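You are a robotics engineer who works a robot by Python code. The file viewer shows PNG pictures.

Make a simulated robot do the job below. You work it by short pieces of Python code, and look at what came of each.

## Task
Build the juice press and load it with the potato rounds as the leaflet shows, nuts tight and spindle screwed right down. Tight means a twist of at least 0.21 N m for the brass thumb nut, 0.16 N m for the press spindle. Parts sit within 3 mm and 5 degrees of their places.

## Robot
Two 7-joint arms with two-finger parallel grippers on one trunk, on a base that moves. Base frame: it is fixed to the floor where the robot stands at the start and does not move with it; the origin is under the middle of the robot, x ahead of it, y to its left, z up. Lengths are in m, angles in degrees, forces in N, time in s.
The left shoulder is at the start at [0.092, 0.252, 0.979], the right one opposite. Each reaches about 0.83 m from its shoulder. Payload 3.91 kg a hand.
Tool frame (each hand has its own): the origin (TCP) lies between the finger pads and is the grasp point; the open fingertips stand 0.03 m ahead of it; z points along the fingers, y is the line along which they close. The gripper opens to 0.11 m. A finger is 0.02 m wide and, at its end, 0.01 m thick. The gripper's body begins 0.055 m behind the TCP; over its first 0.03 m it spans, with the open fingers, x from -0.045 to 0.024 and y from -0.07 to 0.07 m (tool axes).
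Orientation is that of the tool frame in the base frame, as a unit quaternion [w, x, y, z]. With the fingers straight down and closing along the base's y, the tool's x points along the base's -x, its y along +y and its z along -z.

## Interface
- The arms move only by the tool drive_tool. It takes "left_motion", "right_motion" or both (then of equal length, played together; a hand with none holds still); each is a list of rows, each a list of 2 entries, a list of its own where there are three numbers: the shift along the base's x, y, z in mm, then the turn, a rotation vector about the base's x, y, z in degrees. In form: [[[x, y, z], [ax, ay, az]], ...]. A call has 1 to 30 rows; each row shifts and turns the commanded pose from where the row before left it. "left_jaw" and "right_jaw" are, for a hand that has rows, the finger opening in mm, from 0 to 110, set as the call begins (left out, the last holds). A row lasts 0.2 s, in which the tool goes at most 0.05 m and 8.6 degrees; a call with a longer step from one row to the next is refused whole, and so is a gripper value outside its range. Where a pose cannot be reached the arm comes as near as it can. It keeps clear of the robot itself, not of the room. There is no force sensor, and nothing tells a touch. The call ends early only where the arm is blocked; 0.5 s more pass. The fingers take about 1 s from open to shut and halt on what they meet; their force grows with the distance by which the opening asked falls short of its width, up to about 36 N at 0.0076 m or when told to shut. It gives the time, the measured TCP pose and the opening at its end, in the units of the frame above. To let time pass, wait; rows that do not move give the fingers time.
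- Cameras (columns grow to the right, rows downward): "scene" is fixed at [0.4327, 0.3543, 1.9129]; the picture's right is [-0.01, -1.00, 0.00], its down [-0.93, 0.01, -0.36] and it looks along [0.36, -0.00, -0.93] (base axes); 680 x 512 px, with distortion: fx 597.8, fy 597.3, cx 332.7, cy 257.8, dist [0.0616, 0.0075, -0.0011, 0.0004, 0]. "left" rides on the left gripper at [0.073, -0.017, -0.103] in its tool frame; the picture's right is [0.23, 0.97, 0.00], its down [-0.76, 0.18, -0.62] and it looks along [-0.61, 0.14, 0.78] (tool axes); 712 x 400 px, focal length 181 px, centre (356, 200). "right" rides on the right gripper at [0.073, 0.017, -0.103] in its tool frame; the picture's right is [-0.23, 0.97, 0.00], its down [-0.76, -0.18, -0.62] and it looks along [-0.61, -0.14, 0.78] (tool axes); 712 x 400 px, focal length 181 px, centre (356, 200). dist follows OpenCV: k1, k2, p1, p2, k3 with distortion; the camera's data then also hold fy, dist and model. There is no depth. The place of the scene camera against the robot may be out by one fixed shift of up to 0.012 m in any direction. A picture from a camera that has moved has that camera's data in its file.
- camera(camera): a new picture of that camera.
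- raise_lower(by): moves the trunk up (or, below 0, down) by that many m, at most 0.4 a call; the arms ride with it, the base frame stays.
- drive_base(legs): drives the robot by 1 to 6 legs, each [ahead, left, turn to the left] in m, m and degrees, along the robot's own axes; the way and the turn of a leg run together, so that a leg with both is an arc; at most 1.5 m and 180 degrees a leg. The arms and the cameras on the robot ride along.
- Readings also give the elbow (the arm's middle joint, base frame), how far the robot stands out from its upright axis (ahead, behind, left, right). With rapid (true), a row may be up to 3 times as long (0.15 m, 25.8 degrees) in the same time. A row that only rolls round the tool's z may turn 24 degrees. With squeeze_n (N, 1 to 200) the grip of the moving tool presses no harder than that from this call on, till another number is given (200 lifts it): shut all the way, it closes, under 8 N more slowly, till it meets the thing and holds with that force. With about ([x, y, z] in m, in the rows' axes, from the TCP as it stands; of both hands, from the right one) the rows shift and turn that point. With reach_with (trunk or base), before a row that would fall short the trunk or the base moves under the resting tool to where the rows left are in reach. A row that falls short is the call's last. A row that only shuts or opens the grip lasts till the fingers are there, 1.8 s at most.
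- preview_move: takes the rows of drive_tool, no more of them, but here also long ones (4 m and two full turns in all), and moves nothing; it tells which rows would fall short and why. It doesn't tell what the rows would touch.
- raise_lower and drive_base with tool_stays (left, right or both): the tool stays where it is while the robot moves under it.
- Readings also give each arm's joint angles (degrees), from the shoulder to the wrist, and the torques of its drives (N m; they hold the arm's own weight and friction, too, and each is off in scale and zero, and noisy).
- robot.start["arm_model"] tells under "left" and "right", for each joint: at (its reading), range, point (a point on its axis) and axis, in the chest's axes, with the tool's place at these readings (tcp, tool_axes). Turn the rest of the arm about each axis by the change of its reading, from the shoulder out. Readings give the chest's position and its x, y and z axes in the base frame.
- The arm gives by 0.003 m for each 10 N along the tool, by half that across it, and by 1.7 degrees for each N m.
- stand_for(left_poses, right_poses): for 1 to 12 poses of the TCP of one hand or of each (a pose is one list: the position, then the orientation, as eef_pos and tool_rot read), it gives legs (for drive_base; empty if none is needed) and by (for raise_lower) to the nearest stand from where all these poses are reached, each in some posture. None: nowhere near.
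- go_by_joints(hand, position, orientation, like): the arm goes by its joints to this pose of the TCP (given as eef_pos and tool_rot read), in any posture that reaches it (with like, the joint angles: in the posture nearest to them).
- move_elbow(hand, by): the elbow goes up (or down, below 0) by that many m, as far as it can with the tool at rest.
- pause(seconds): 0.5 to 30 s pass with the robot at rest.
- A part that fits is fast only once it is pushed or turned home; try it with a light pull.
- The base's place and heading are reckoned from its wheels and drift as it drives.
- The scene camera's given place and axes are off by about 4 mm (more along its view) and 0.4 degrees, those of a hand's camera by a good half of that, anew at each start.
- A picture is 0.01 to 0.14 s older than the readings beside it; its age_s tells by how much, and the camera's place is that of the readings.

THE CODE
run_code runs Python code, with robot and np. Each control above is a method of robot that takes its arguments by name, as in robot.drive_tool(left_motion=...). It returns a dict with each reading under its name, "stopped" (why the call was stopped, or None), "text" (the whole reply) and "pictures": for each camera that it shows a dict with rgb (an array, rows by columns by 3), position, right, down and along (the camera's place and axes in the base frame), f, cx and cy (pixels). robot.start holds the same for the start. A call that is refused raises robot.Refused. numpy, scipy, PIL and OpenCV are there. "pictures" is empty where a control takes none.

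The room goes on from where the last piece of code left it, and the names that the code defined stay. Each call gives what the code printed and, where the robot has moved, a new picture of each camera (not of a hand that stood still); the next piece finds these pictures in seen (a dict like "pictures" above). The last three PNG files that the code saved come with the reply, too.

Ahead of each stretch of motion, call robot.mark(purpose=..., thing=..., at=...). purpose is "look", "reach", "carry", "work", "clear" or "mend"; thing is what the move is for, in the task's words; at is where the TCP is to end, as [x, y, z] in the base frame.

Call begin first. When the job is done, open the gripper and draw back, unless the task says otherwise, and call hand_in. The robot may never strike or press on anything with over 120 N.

Request:
begin()

```text
The code runs in /workdir/runs/start0.
clock: 0.0
left_eef_pos: [0.3234, 0.4151, 1.0939]
left_tool_rot: [0.001, -0.001, 1.0, 0.0]
left_opening: 0.1099
left_joint angles: [56.3, 125.5, 13.7, 110.0, 135.8, -106.6, 25.2]
left_joint torques: [4.51, 12.25, 6.68, -6.85, -0.02, 0.01, 0.02]
left_elbow: [0.0538, 0.5175, 1.177]
right_eef_pos: [0.4315, 0.0167, 1.1605]
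right_tool_rot: [0.0, 0.0, 1.0, 0.0]
right_opening: 0.1101
right_joint angles: [168.6, 2.9, -79.8, 65.6, -53.7, 115.2, -105.1]
right_joint torques: [16.84, 4.3, 5.4, -5.21, -0.06, -0.04, 0.02]
right_elbow: [0.3379, -0.2407, 1.2057]
trunk travel left (down, up): [-0.237, 0.277]
robot x, y, heading: [0.002, -0.0003, 0.2]
stands out: [0.477, 0.322, 0.598, 0.314]
chest position: [0.0765, 0.0004, 0.9913]
chest axes: [[0.7998, 0.0, -0.6002], [0.0, 1.0, 0.0], [0.6002, 0.0, 0.7998]]
at 0 s; pictures: scene, right, left
```

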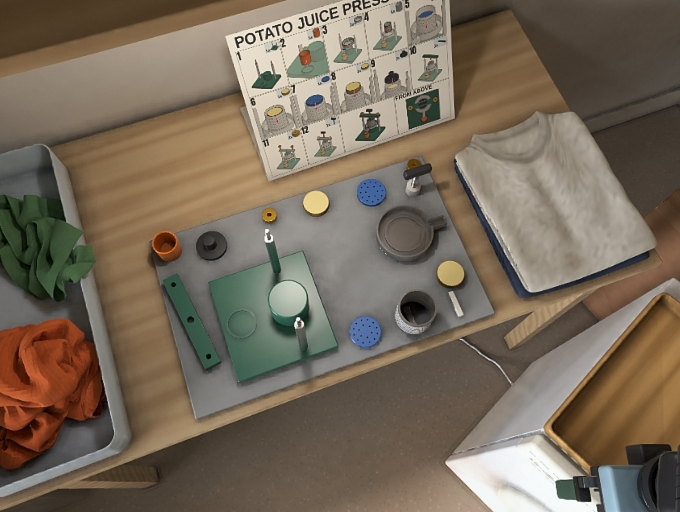

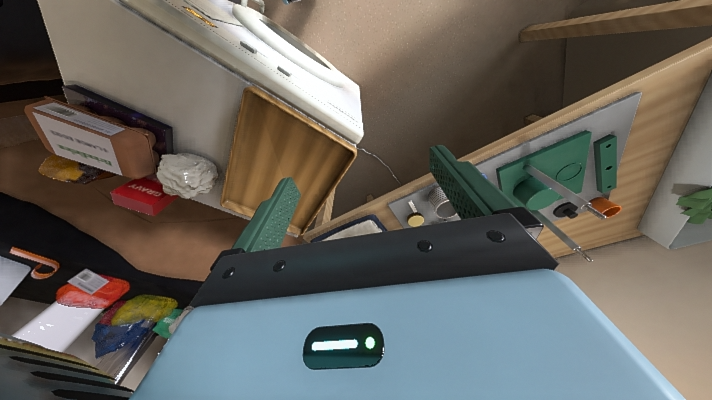

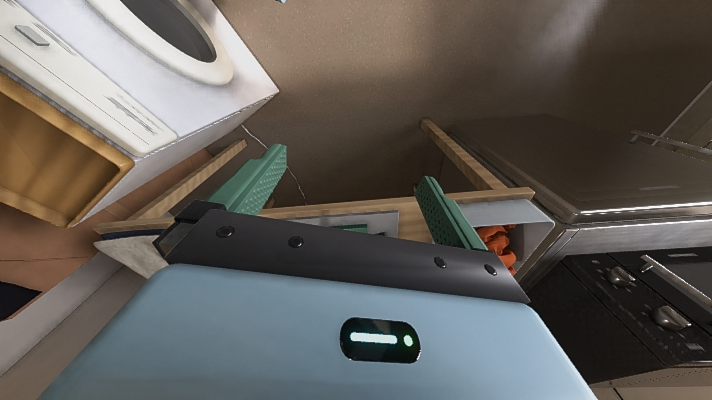

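```python
from PIL import Image
import cv2, json
s=robot.start
print(s.keys())
print({k:v for k,v in s['pictures']['scene'].items() if k!='rgb'})
print({k:v for k,v in s['pictures']['left'].items() if k!='rgb'})
print(s['arm_model'])
im=s['pictures']['scene']['rgb']
def crop(im,x0,y0,x1,y1,sc,name):
    Image.fromarray(im[y0:y1,x0:x1]).resize(((x1-x0)*sc,(y1-y0)*sc),Image.LANCZOS).save(name)
crop(im,220,0,470,190,6,'a.png')
crop(im,140,140,510,430,4,'b.png')
```

```text
dict_keys(['stopped', 'text', 'clock', 'left_eef_pos', 'left_tool_rot', 'left_opening', 'left_joint angles', 'left_joint torques', 'left_elbow', 'right_eef_pos', 'right_tool_rot', 'right_opening', 'right_joint angles', 'right_joint torques', 'right_elbow', 'trunk travel left (down, up)', 'robot x, y, heading', 'stands out', 'chest position', 'chest axes', 'pictures', 'arm_model'])
{'position': array([0.4327, 0.3543, 1.9129]), 'right': array([-0.0107, -0.9999,  0.    ]), 'down': array([-0.9337,  0.01  , -0.3578]), 'along': array([ 0.3578, -0.0038, -0.9338]), 'f': 597.8, 'cx': 332.7, 'cy': 257.8, 'fy': 597.3, 'dist': array([ 0.0616,  0.0075, -0.0011,  0.0004,  0.    ]), 'model': 'radial', 'age_s': 0.049}
{'position': array([0.251 , 0.3989, 1.1979]), 'right': array([-0.2279,  0.9737, -0.    ]), 'down': array([0.7614, 0.1782, 0.6234]), 'along': array([ 0.607,  0.142, -0.782]), 'f': 180.7, 'cx': 356.0, 'cy': 200.0, 'age_s': 0.043}
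{'left': {'at': [56.32, 125.51, 13.68, 109.97, 135.77, -106.64, 25.21], 'range': [[-66.0, 170.0], [-23.0, 147.0], [-147.0, 147.0], [2.0, 144.0], [-164.0, 164.0], [-115.0, 115.0], [-172.0, 172.0]], 'point': [[0.02, 0.182, 0.0], [0.02, 0.252, 0.0], [-0.0283, 0.3333, 0.0322], [-0.1295, 0.5188, 0.1346], [-0.0881, 0.5003, 0.2269], [0.0207, 0.4152, 0.3836], [0.0538, 0.4153, 0.3397]], 'axis': [[0.0, -1.0, 0.0], [0.5545, 0.0, 0.8322], [0.4834, -0.814, -0.3221], [0.7893, 0.5644, -0.2417], [-0.5209, 0.4072, -0.7503], [-0.3389, -0.9053, -0.2561], [-0.6015, -0.0008, 0.7989]], 'slides': [False, False, False, False, False, False, False], 'tcp': [0.135, 0.4154, 0.2318], 'tool_axes': [[-0.7989, -0.0013, -0.6015], [-0.0015, 1.0, -0.0001], [0.6015, 0.0008, -0.7989]]}, 'right': {'at': [168.63, 2.91, -79.82, 65.59, -53.66, 115.16, -105.11], 'range': [[-66.0, 170.0], [-23.0, 147.0], [-147.0, 147.0], [2.0, 144.0], [-164.0, 164.0], [-115.0, 115.0], [-172.0, 172.0]], 'point': [[0.02, -0.182, 0.0], [0.02, -0.252, 0.0], [0.0397, -0.2571, 0.0978], [0.0806, -0.2394, 0.3284], [0.0814, -0.1671, 0.4014], [0.0673, 0.0155, 0.5019], [0.1004, 0.0155, 0.4579]], 'axis': [[0.0, -1.0, 0.0], [0.9804, 0.0, -0.1972], [0.1969, -0.0508, 0.9791], [-0.9667, -0.1766, 0.1853], [-0.0675, 0.8741, 0.4811], [-0.7718, 0.2599, -0.5804], [0.601, -0.0001, -0.7992]], 'slides': [False, False, False, False, False, False, False], 'tcp': [0.1815, 0.0155, 0.35], 'tool_axes': [[-0.7992, -0.0008, -0.601], [-0.0005, 1.0, -0.0006], [0.601, -0.0001, -0.7992]]}}
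at 0 s; pictures: a.png, b.png
```

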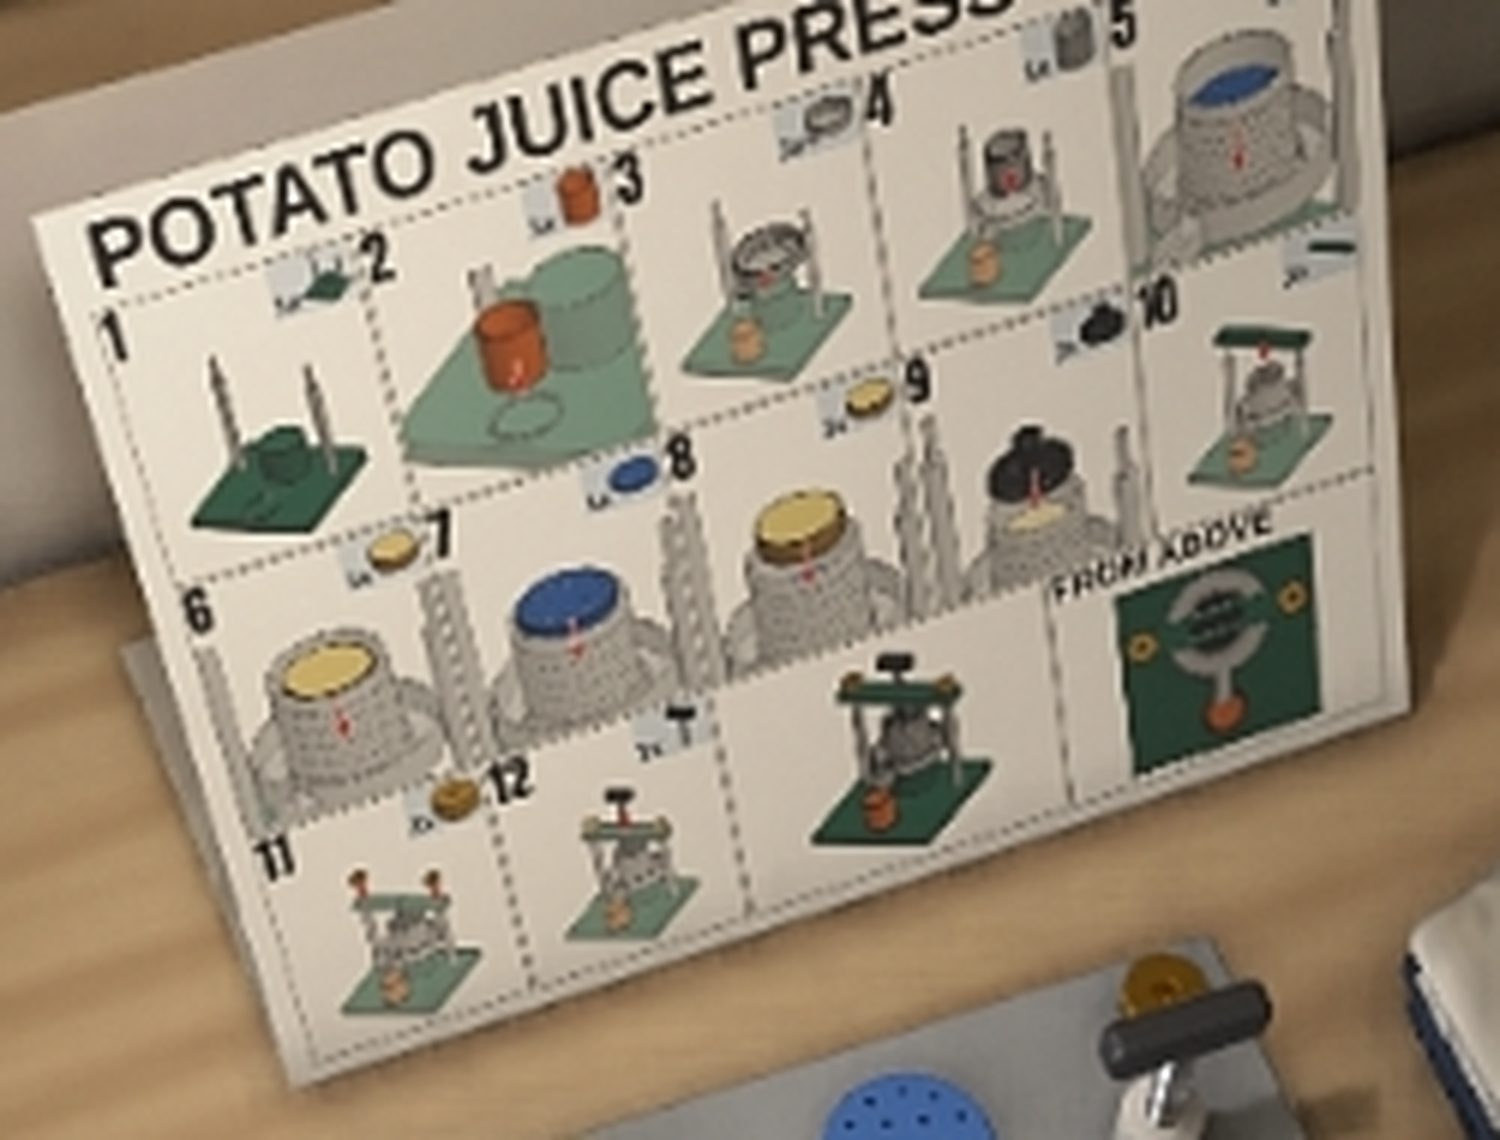

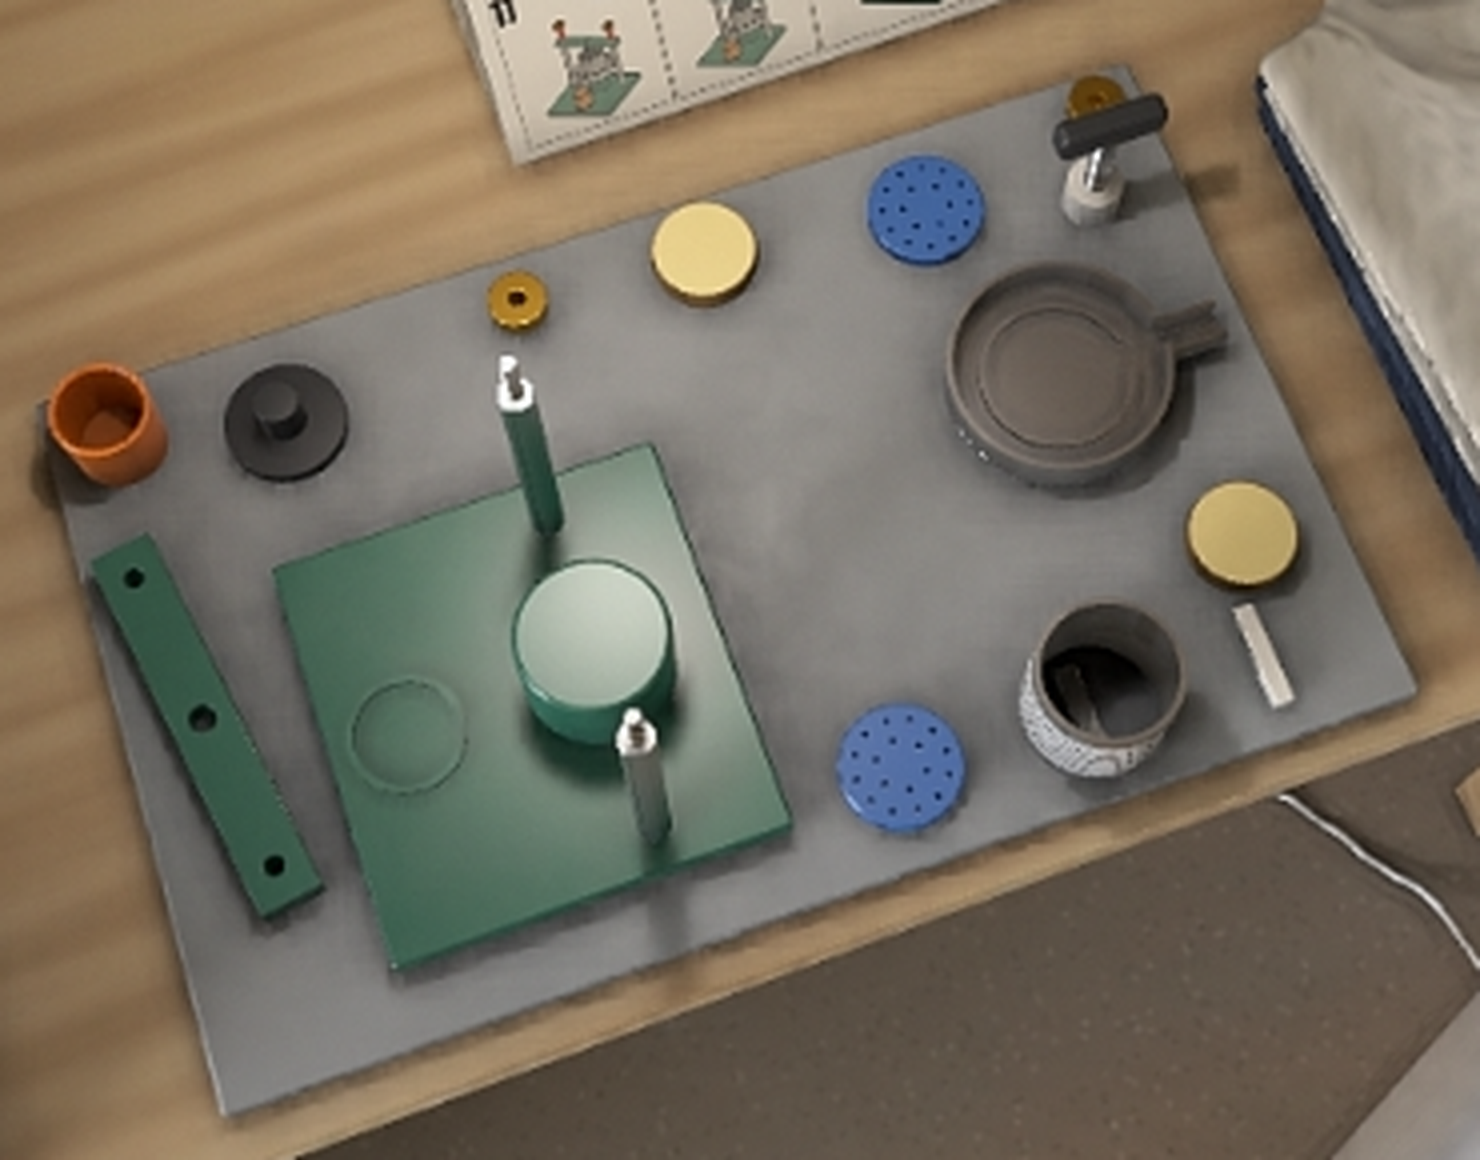

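```python
def avg(cam,n=8):
    ims=[]
    for i in range(n):
        r=robot.camera(camera=cam); p=r['pictures'][cam]; ims.append(p['rgb'].astype(np.float32))
    p=dict(p); p['rgb']=np.clip(np.mean(ims,0)+0.5,0,255).astype(np.uint8); p['sd']=np.std(ims,0).mean()
    return p
S0=avg('scene',12); print(S0['sd'], robot.camera(camera='scene')['clock'] if 'clock' in robot.camera(camera='scene') else None)
im=S0['rgb']
crop(im,380,240,480,350,12,'a.png')
crop(im,360,145,460,275,10,'b.png')
crop(im,330,0,465,150,9,'c.png')
```

```text
0.7159516 None
at 0 s; pictures: a.png, b.png, c.png
```

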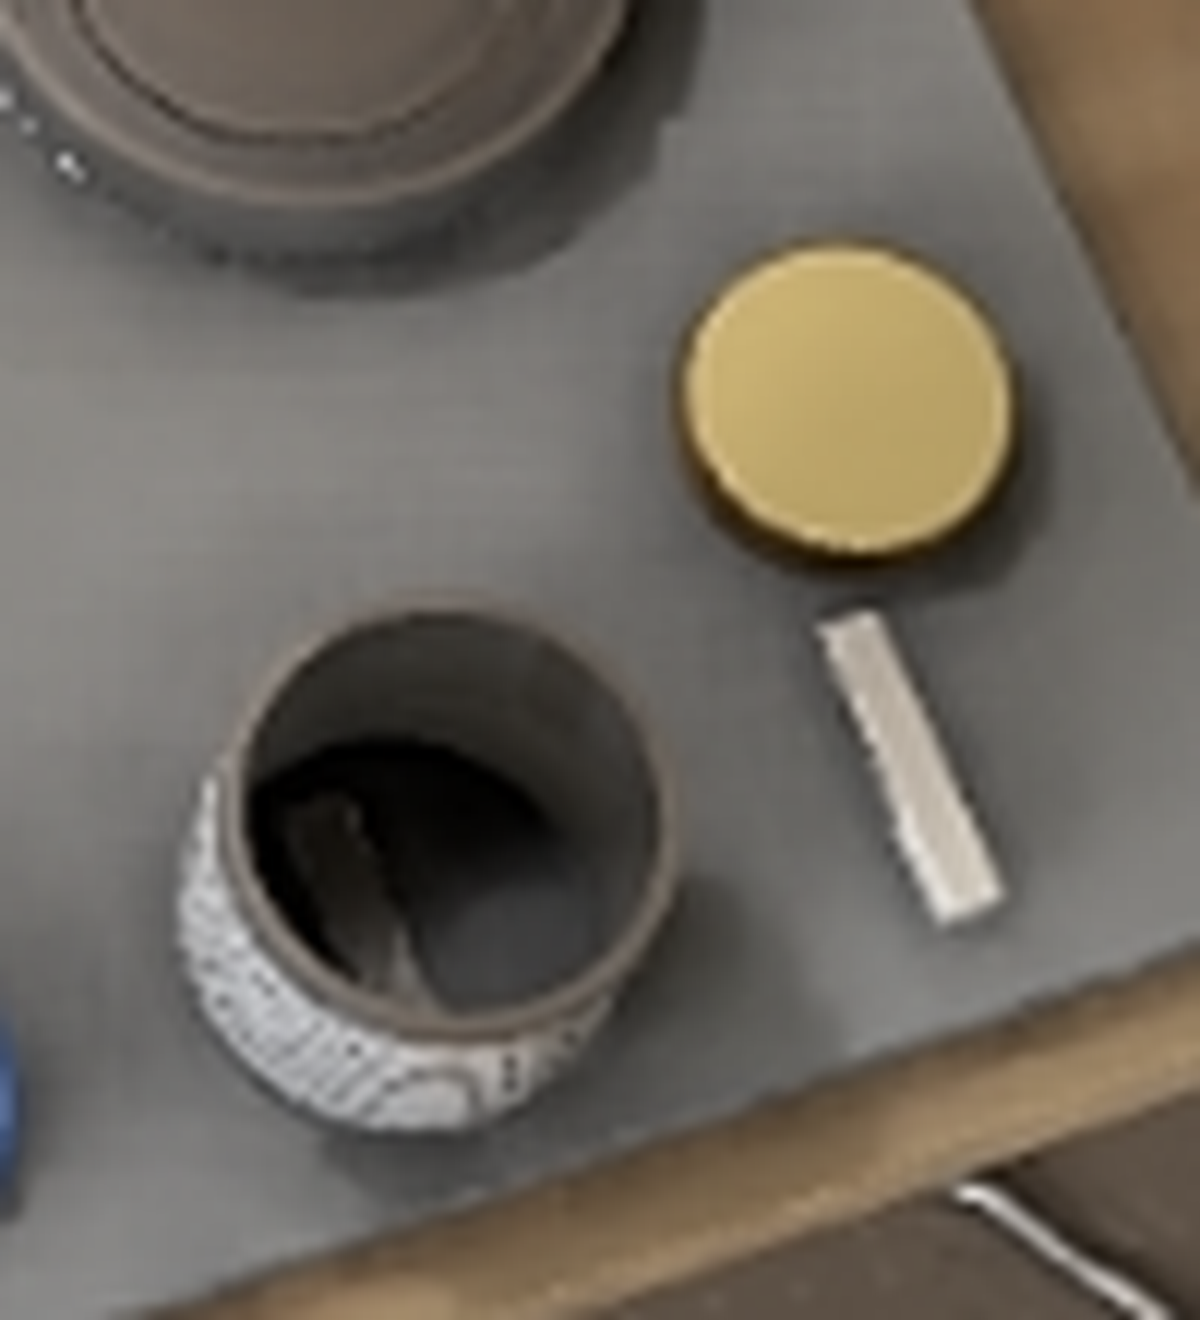

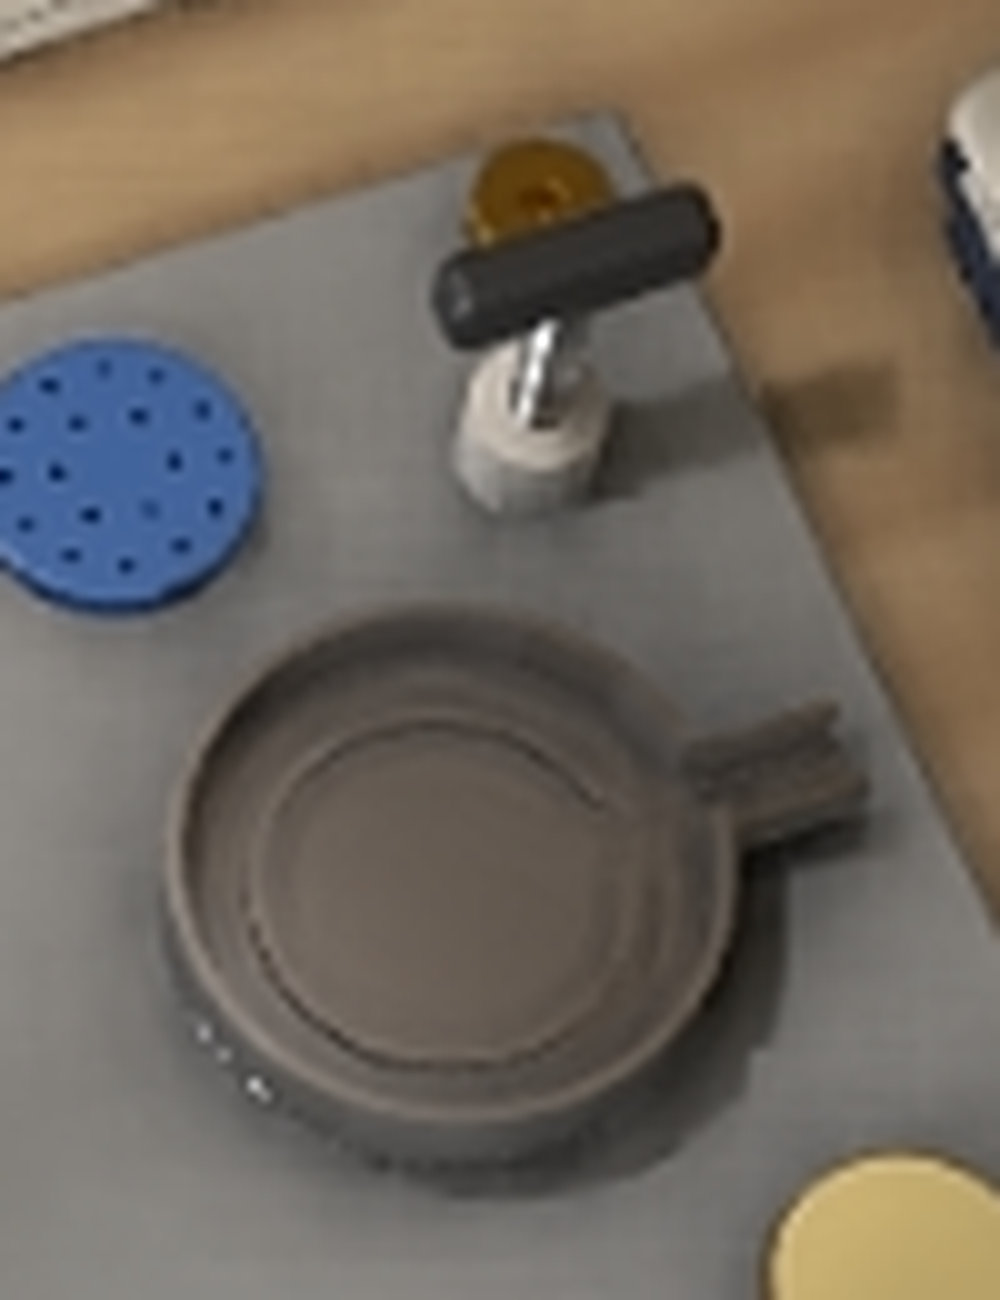

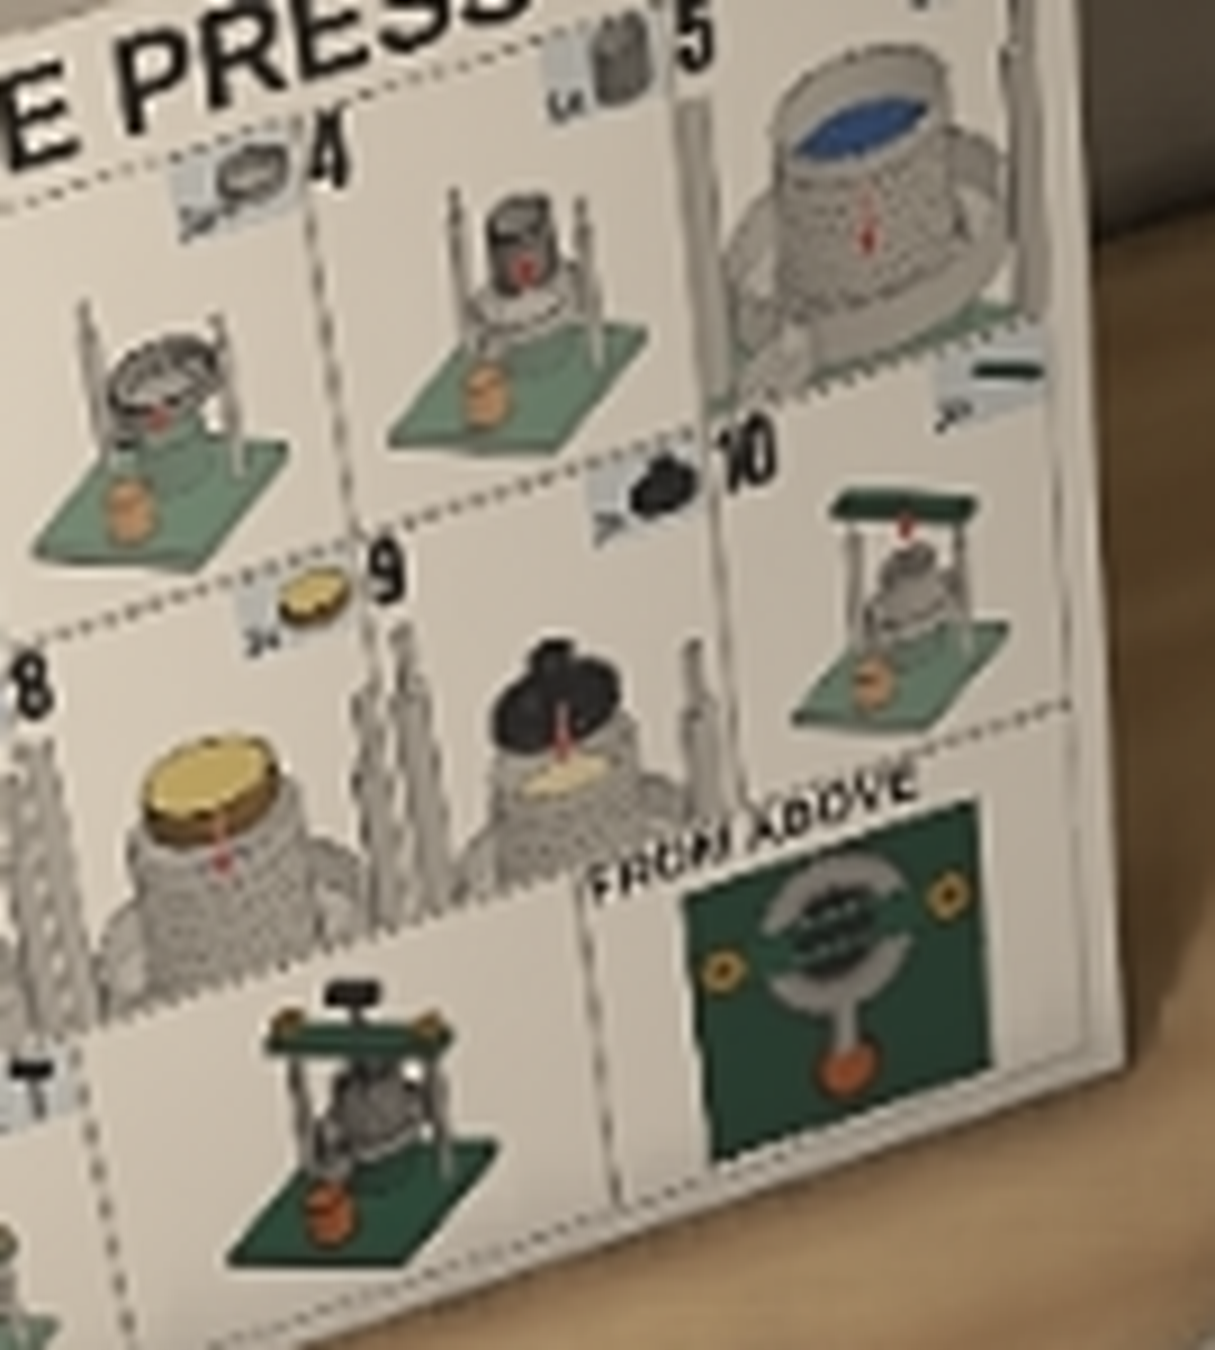

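```python
R0=avg('right',8); L0=avg('left',8)
def ray(p,u,v):
    fy=p.get('fy',p['f'])
    if 'dist' in p:
        K=np.array([[p['f'],0,p['cx']],[0,fy,p['cy']],[0,0,1]])
        x,y=cv2.undistortPoints(np.array([[[u,v]]],float),K,np.array(p['dist'],float))[0,0]
    else:
        x=(u-p['cx'])/p['f']; y=(v-p['cy'])/fy
    d=x*np.array(p['right'])+y*np.array(p['down'])+np.array(p['along'])
    return np.array(p['position'],float), d/np.linalg.norm(d)
def bp(p,u,v,z):
    o,d=ray(p,u,v); return o+d*(z-o[2])/d[2]
def proj(p,X):
    X=np.atleast_2d(np.array(X,float))-np.array(p['position'])
    x=X@np.array(p['right']); y=X@np.array(p['down']); z=X@np.array(p['along'])
    x=x/z;y=y/z
    if 'dist' in p:
        k1,k2,p1,p2,k3=p['dist']; r2=x*x+y*y; g=1+k1*r2+k2*r2**2+k3*r2**3
        x,y=x*g+2*p1*x*y+p2*(r2+2*x*x), y*g+p1*(r2+2*y*y)+2*p2*x*y
    return np.stack([p['f']*x+p['cx'],p.get('fy',p['f'])*y+p['cy']],-1).squeeze()
def tri(*obs):
    A=np.zeros((3,3));b=np.zeros(3);rs=[]
    for p,u,v in obs:
        o,d=ray(p,u,v);M=np.eye(3)-np.outer(d,d);A+=M;b+=M@o;rs.append((o,M))
    X=np.linalg.solve(A,b)
    return X,[round(float(np.linalg.norm(M@(X-o))),4) for o,M in rs]
def gcrop(im,x0,y0,x1,y1,sc,name,step=10,gamma=1.0):
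    from PIL import ImageDraw
    a=im[y0:y1,x0:x1]
    if gamma!=1: a=(255*(a/255.)**gamma).astype(np.uint8)
    I=Image.fromarray(a).resize(((x1-x0)*sc,(y1-y0)*sc),Image.BICUBIC); D=ImageDraw.Draw(I)
    for x in range((x0+step-1)//step*step,x1,step):
        X=(x-x0+.5)*sc; D.line([(X,0),(X,8)],fill=(255,255,0)); D.text((X+2,8),str(x),fill=(255,255,0))
    for y in range((y0+step-1)//step*step,y1,step):
        Y=(y-y0+.5)*sc; D.line([(0,Y),(8,Y)],fill=(255,255,0)); D.text((10,Y-5),str(y),fill=(255,255,0))
    for x in range((x0+step-1)//step*step,x1,step):
        for y in range((y0+step-1)//step*step,y1,step):
            X=(x-x0+.5)*sc;Y=(y-y0+.5)*sc; D.ellipse([X-1,Y-1,X+1,Y+1],fill=(255,0,255))
    I.save(name); return I
gcrop(R0['rgb'],480,80,660,280,7,'a.png')
gcrop(R0['rgb'],370,150,490,250,10,'b.png')
gcrop(S0['rgb'],140,215,350,425,6,'c.png')
```

```text
at 0 s; pictures: a.png, b.png, c.png
```

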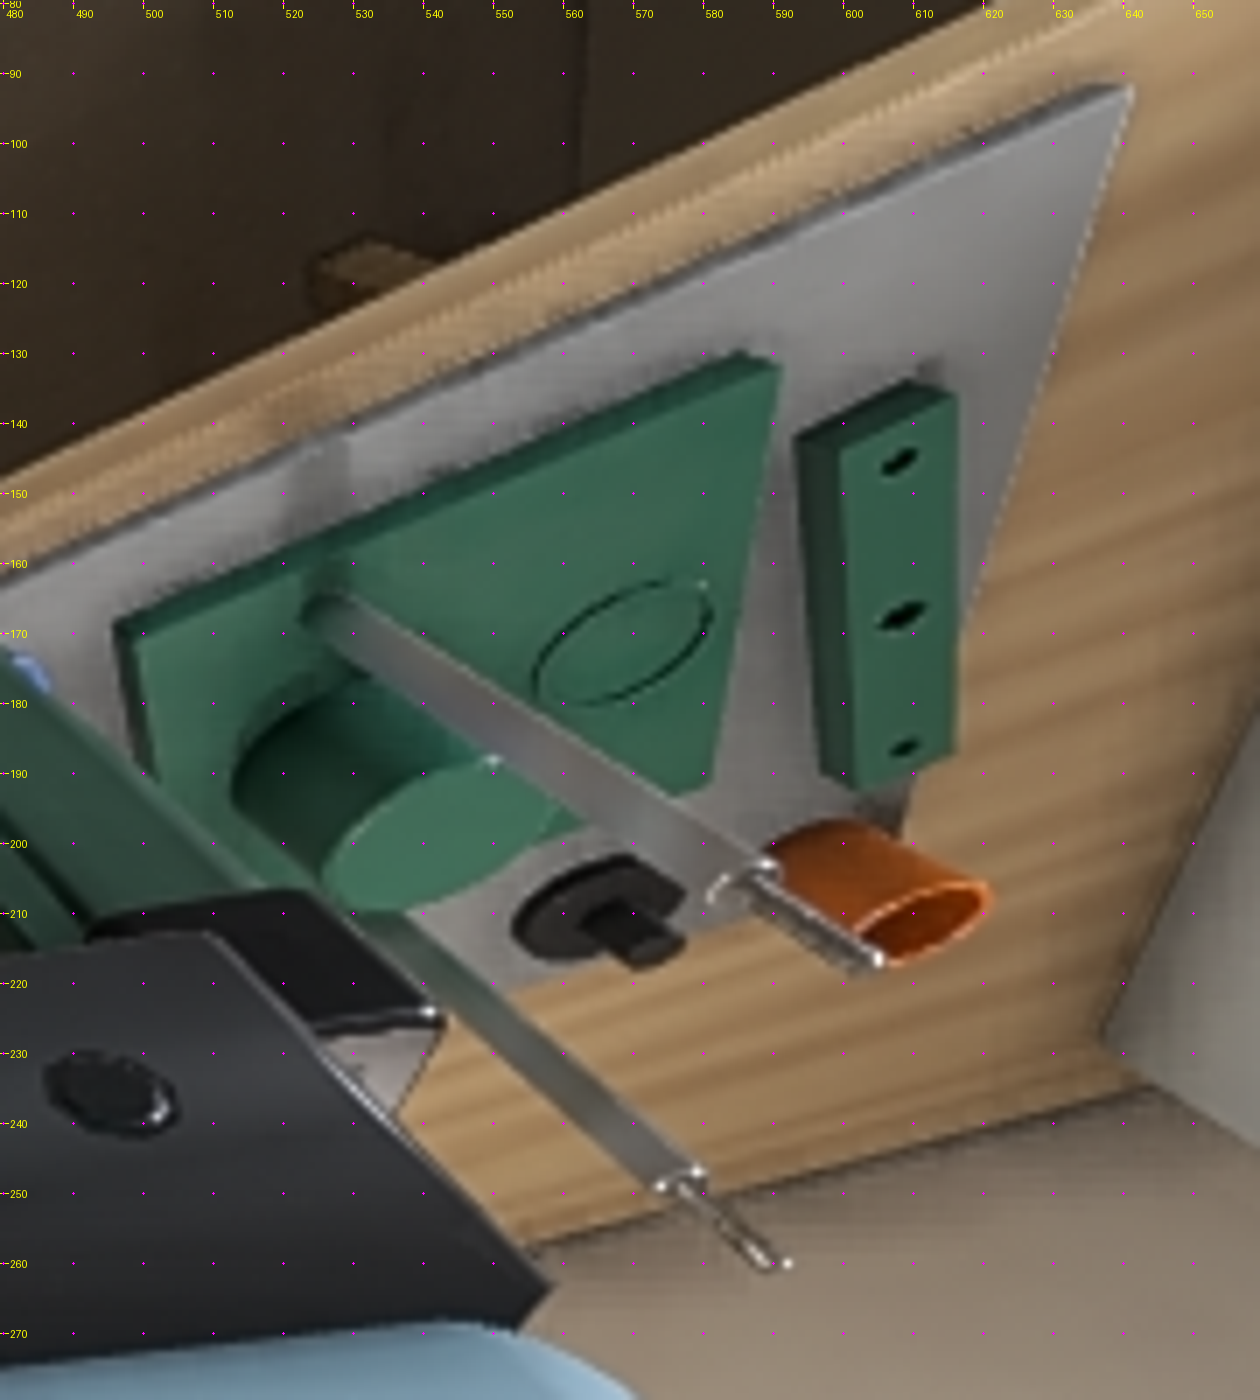

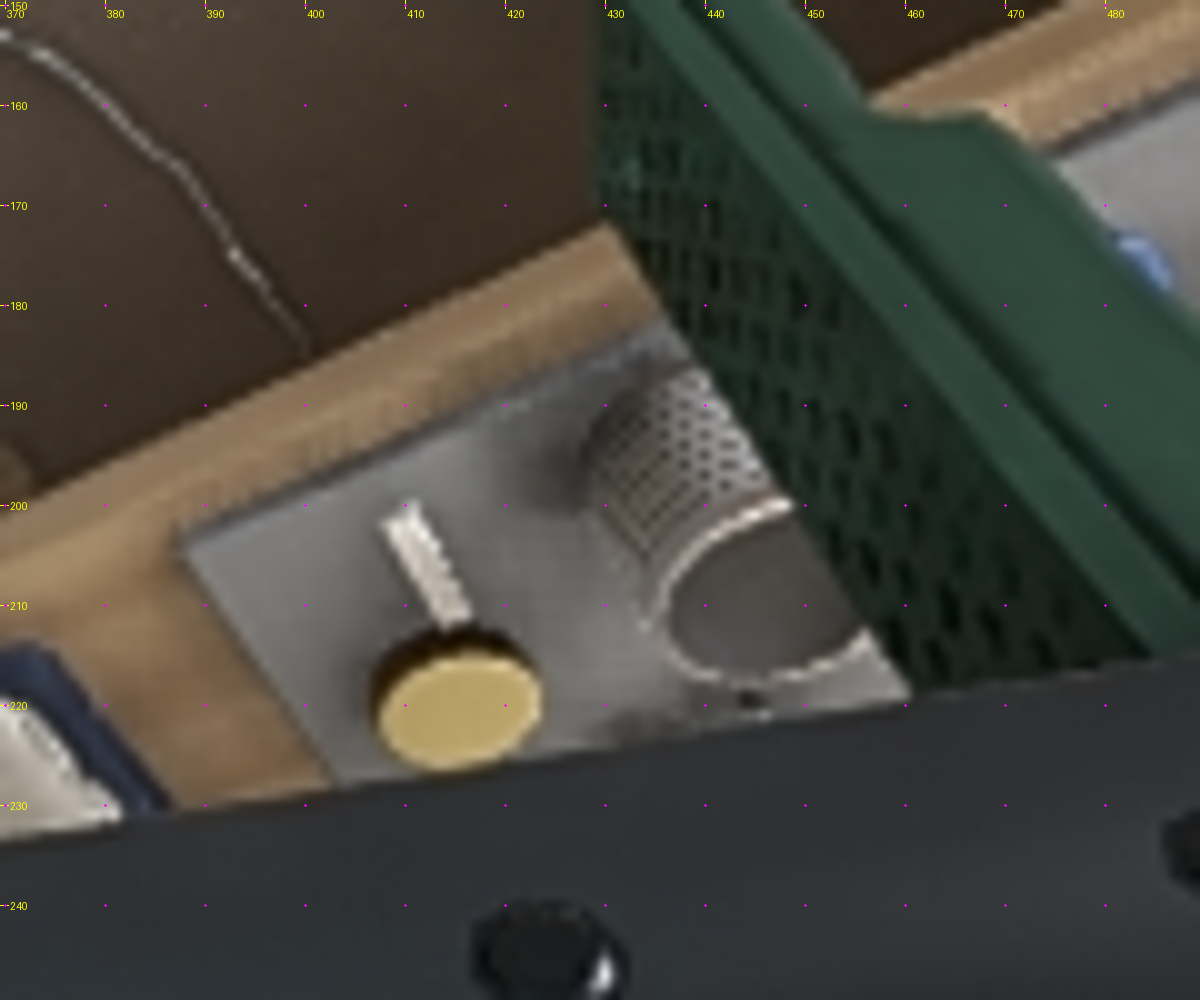

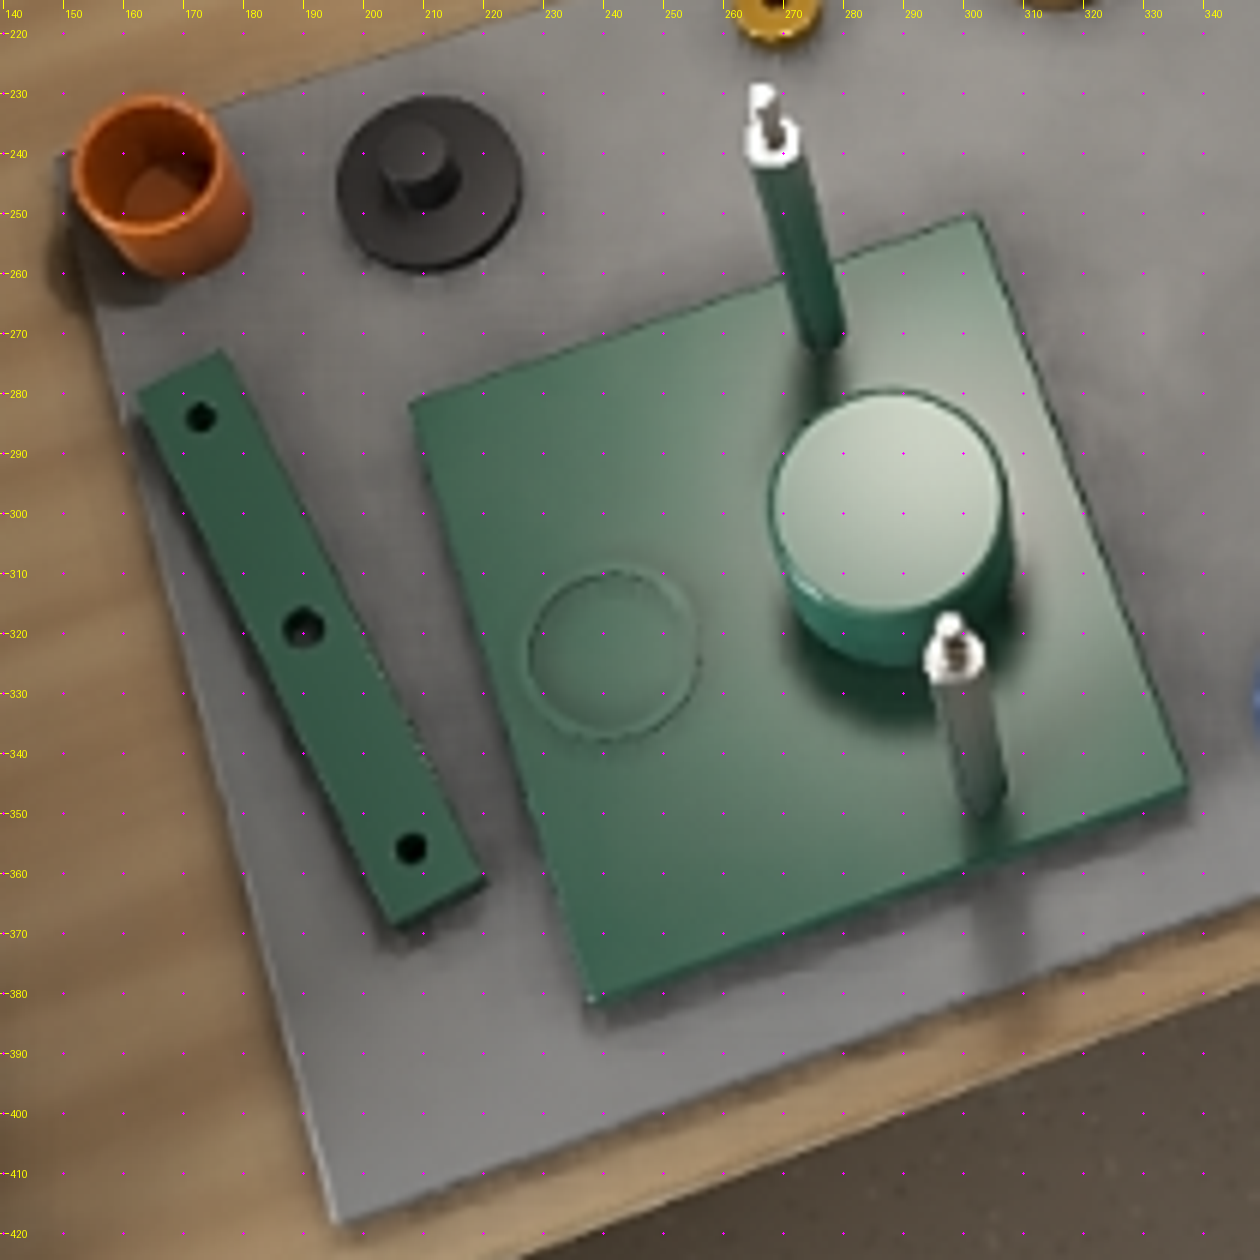

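```python
np.set_printoptions(precision=4,suppress=True,linewidth=150)
pts={'mat NL':((195.5,417.5),(641.3,92.3)),
'mat NR':((493.5,312.3),(387.8,203.8)),
'plate NL':((238,381),(591,132)),
'plate NR':((337.2,345.5),(498.5,170)),
'plate FL':((207.8,281.8),(580.3,191.7)),
'hole1':((208,355.8),(608,145.3)),
'holeM':((190,318.8),(608.3,167.5)),
'hole2':((172.8,284),(608.6,186.3)),
'ring':((241.7,323.5),(568.5,171.5)),
'ped top':((287.5,298),(543.5,198.7)),
'postN sh':((298.5,323.7),(585.5,206)),
'postN top':((297.7,318.8),(603.5,217)),
'postF sh':((268.3,238),(576.7,248)),
'postF top':((266.5,230.5),(590,260.3)),
'cup top':((163.8,242),(611.3,211.3)),
'knob top':((208.7,239.8),(573,215)),
'potato':((450.8,273),(415.5,220.5)),
'basket':((417.5,308),(447,208.6)),
}
for k,(a,b) in pts.items():
    X,e=tri((S0,*a),(R0,*b)); print(k,X,e)
```

```text
mat NL [0.5495 0.5922 0.8348] [0.0007, 0.0007]
mat NR [0.7368 0.0496 0.8256] [0.0004, 0.0004]
plate NL [0.6094 0.5191 0.85  ] [0.0001, 0.0001]
plate NR [0.6712 0.344  0.8453] [0.0006, 0.0006]
plate FL [0.7947 0.5841 0.8496] [0.0003, 0.0003]
hole1 [0.6542 0.5747 0.8506] [0.0006, 0.0006]
holeM [0.7227 0.6118 0.8506] [0.0005, 0.0005]
hole2 [0.7903 0.6485 0.8509] [0.0001, 0.0001]
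ring [0.7124 0.5174 0.8514] [0.0006, 0.0006]
ped top [0.7428 0.4314 0.9044] [0.0015, 0.0015]
postN sh [0.6714 0.4049 1.0047] [0.0004, 0.0004]
postN top [0.6706 0.4047 1.0357] [0.0, 0.0]
postF sh [0.817  0.4564 1.0038] [0.0001, 0.0001]
postF top [0.817  0.4557 1.0358] [0.0004, 0.0004]
cup top [0.8618 0.664  0.8814] [0.001, 0.001]
knob top [0.8715 0.5844 0.8674] [0.0008, 0.0008]
potato [0.8077 0.1276 0.8482] [0.0003, 0.0003]
basket [0.7265 0.2009 0.8976] [0.0014, 0.0014]
at 0 s; pictures: none, as the robot has not moved
```

```python
gcrop(L0['rgb'],0,0,712,400,2,'a.png',step=50,gamma=0.7)
gcrop(R0['rgb'],0,0,712,400,2,'b.png',step=50,gamma=0.7)
print('washer floor corner',tri((S0,446,463),(L0,279,92)), bp(S0,446,463,0), bp(L0,279,92,0))
print('washer floor front',bp(L0,215,0,0))
print('washer top corner',tri((S0,546,432),(R0,357,149),(L0,134,164)))
print('leg L',bp(L0,425,122,0),'leg R',bp(L0,243,143,0),bp(S0,510,345,0),bp(S0,155,478,0))
for uv in [(455,133),(520,118),(600,112),(700,115)]: print(uv,bp(L0,*uv,0))
for k,uv in dict(nut1=(269,214.5),pot1=(316,202.5),disc1=(371.5,192),nut2=(414,165),spin=(413,190),tray=(405,234),disc2=(365,331.5),matFL=(149,240),matFR=(421.5,156.5),leafL=(269,180),leafR=(455,118),edge=(250,420),edge2=(480,335)).items():
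    print(k,bp(S0,*uv,0.838))
```

```text
washer floor corner (array([0.499 , 0.0218, 0.0494]), [0.0004, 0.0004]) [0.501  0.0133 0.    ] [0.5094 0.0052 0.    ]
washer floor front [ 0.2039 -0.2644 -0.    ]
washer top corner (array([ 0.5203, -0.0013,  0.8665]), [0.002, 0.0019, 0.0011])
leg L [0.469  0.8968 0.    ] leg R [ 0.8745 -0.2414  0.    ] [ 0.8579 -0.2219  0.    ] [0.4702 0.8817 0.    ]
(455, 133) [0.4873 1.1194 0.    ]
(520, 118) [0.3125 1.4618 0.    ]
(600, 112) [0.1721 1.9106 0.    ]
(700, 115) [0.0449 2.5288 0.    ]
nut1 [0.9377 0.475  0.838 ]
pot1 [0.9631 0.382  0.838 ]
disc1 [0.9853 0.2705 0.838 ]
nut2 [1.0457 0.1819 0.838 ]
spin [0.9887 0.1871 0.838 ]
tray [0.8928 0.2082 0.838 ]
disc2 [0.6988 0.2922 0.838 ]
matFL [0.8852 0.7053 0.838 ]
matFR [1.0652 0.1654 0.838 ]
leafL [1.0145 0.477  0.838 ]
leafR [1.1563 0.0898 0.838 ]
edge [0.5442 0.4968 0.838 ]
edge2 [0.6905 0.0826 0.838 ]
at 0 s; pictures: a.png, b.png
```

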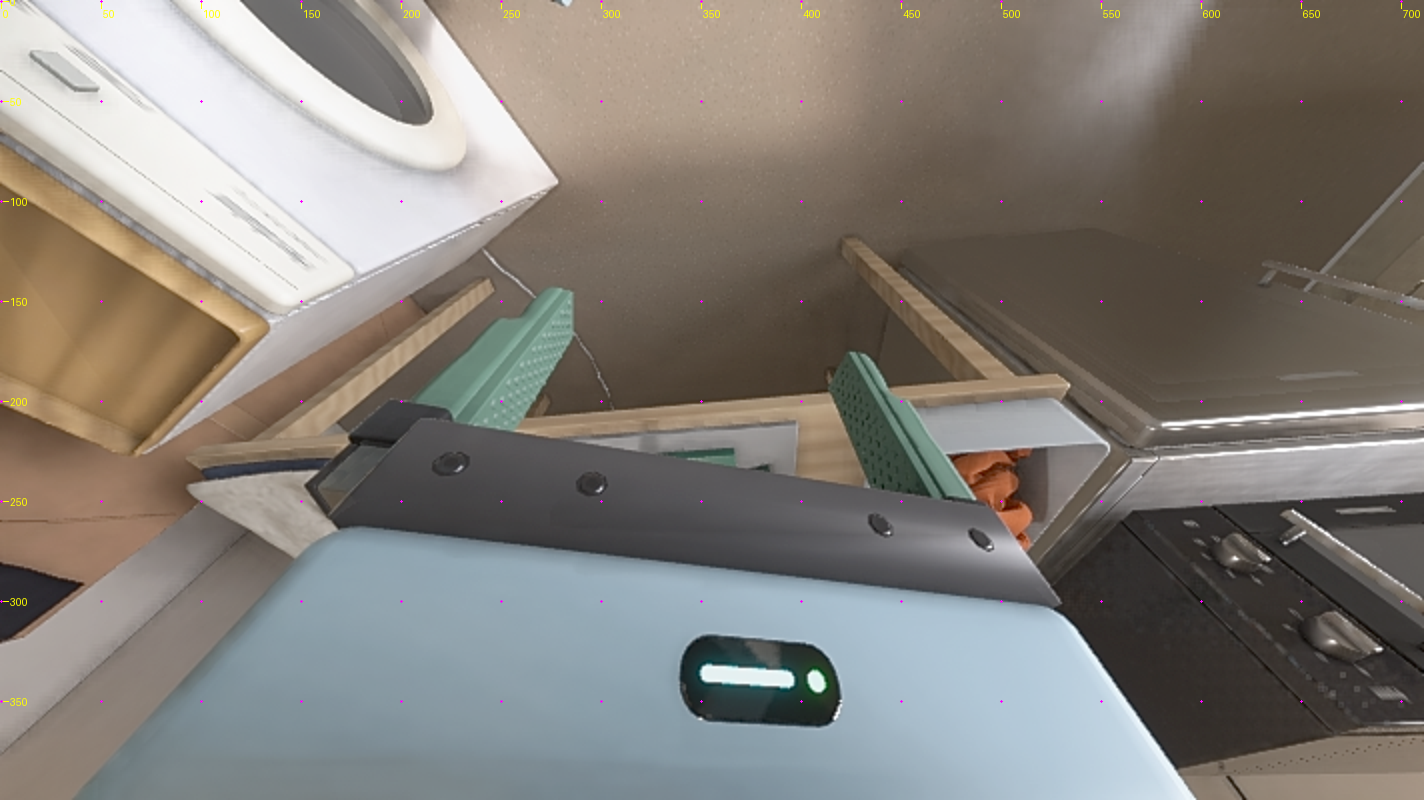

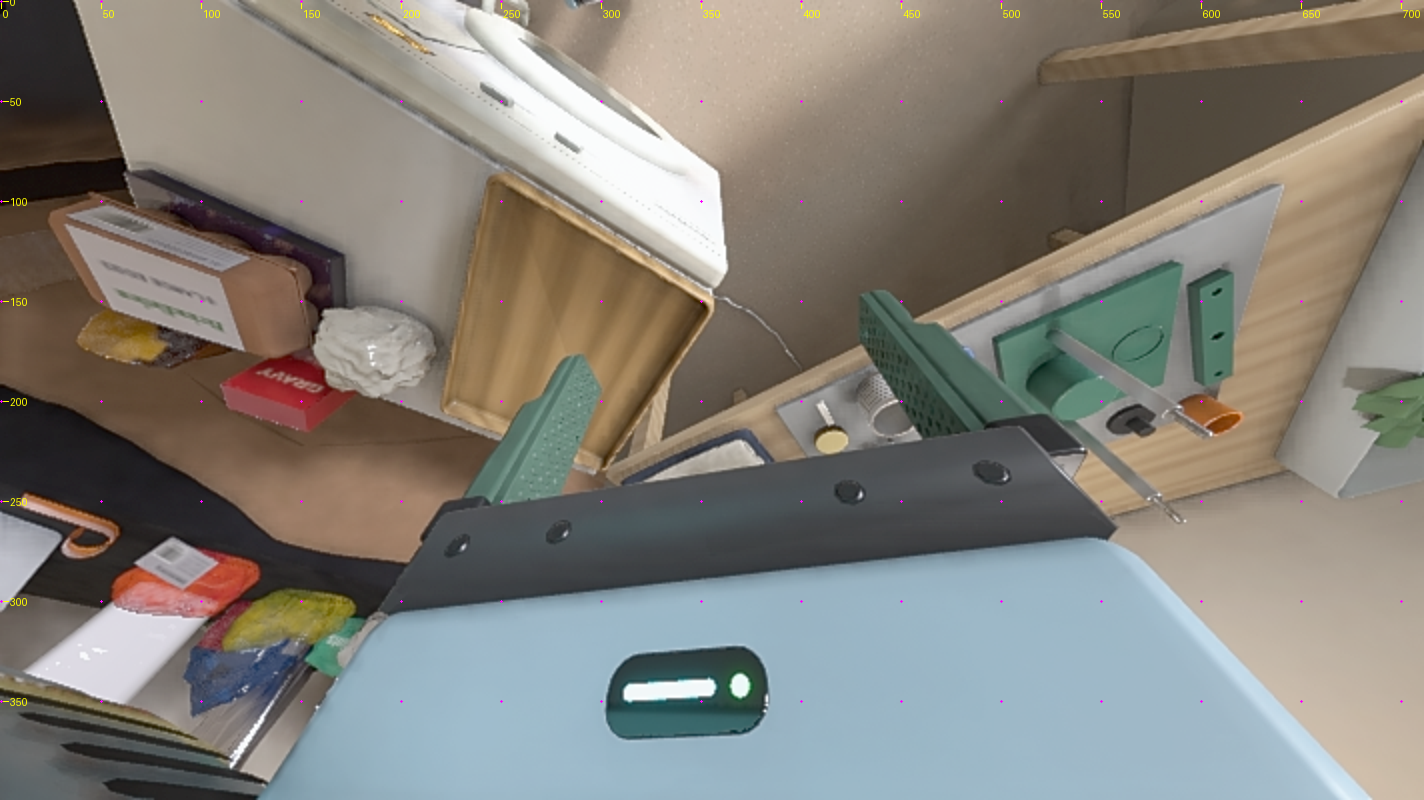

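```python
from scipy.spatial.transform import Rotation as Rot
from scipy.optimize import least_squares
AM=s['arm_model']
def fk_chest(h,q,allp=False):
    m=AM[h]; R=np.eye(3); t=np.zeros(3); P=[]
    for i in range(7):
        a=np.array(m['axis'][i]);a=a/np.linalg.norm(a); p=np.array(m['point'][i])
        P.append(R@p+t)
        Ri=Rot.from_rotvec(a*np.radians(q[i]-m['at'][i])).as_matrix()
        t=R@(p-Ri@p)+t; R=R@Ri
    T=R@np.array(m['tcp'])+t; A=R@np.array(m['tool_axes']).T
    return (T,A,P) if allp else (T,A)
def fk(h,q,cp,ca,allp=False):
    C=np.array(ca).T; T,A,P=fk_chest(h,q,True)
    if allp: return C@T+cp, C@A, [C@p+cp for p in P]
    return C@T+cp, C@A
for h in ('left','right'):
    print(fk(h,s[h+'_joint angles'],np.array(s['chest position']),s['chest axes']))
def Rdown(yaw):  # yaw 0: camera toward -x, closing along y
    return Rot.from_euler('z',yaw,degrees=True).as_matrix()@np.diag([-1.,1,-1])
def quat(R):
    q=Rot.from_matrix(R).as_quat(); return [float(q[3]),float(q[0]),float(q[1]),float(q[2])]
def q2R(q): return Rot.from_quat([q[1],q[2],q[3],q[0]]).as_matrix()
def pose(p,yaw): return [float(x) for x in p]+quat(Rdown(yaw))
for z in (0,0.1,0.2,0.3): print(z,bp(L0,282,2,z),bp(R0,288,3,z))
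gcrop(L0['rgb'],240,0,330,40,10,'a.png');gcrop(R0['rgb'],240,0,330,40,10,'b.png')
Lp=[pose((0.862,0.664,0.88),19),pose((0.938,0.475,0.865),19),pose((0.817,0.456,1.12),19),pose((0.671,0.405,1.12),19),pose((0.72,0.61,0.865),19)]
Rp=[pose((1.046,0.182,0.865),19),pose((0.989,0.187,1.05),19),pose((0.744,0.43,1.18),19),pose((0.817,0.456,1.12),19),pose((0.70,0.29,0.865),19)]
r=robot.stand_for(left_poses=Lp,right_poses=Rp); print(r['text'])
```

```text
(array([0.3237, 0.4155, 1.0955]), array([[-1.    , -0.0003,  0.0016],
       [-0.0004,  1.    ,  0.0002],
       [-0.0016,  0.0002, -1.    ]]))
(array([0.4318, 0.0158, 1.1621]), array([[-0.9999, -0.0008,  0.001 ],
       [-0.0008,  1.    , -0.0009],
       [-0.001 , -0.001 , -0.9999]]))
0 [0.1415 0.0293 0.    ] [ 0.0938 -0.2379  0.    ]
0.1 [0.1506 0.0602 0.1   ] [ 0.1148 -0.2164  0.1   ]
0.2 [0.1598 0.091  0.2   ] [ 0.1358 -0.1949  0.2   ]
0.3 [0.1689 0.1219 0.3   ] [ 0.1568 -0.1734  0.3   ]
legs: [[0.375, 0.3, 0.0], [0.0, 0.0, 15.0]]
by: 0.2
at 0 s; pictures: scene, a.png, b.png
```

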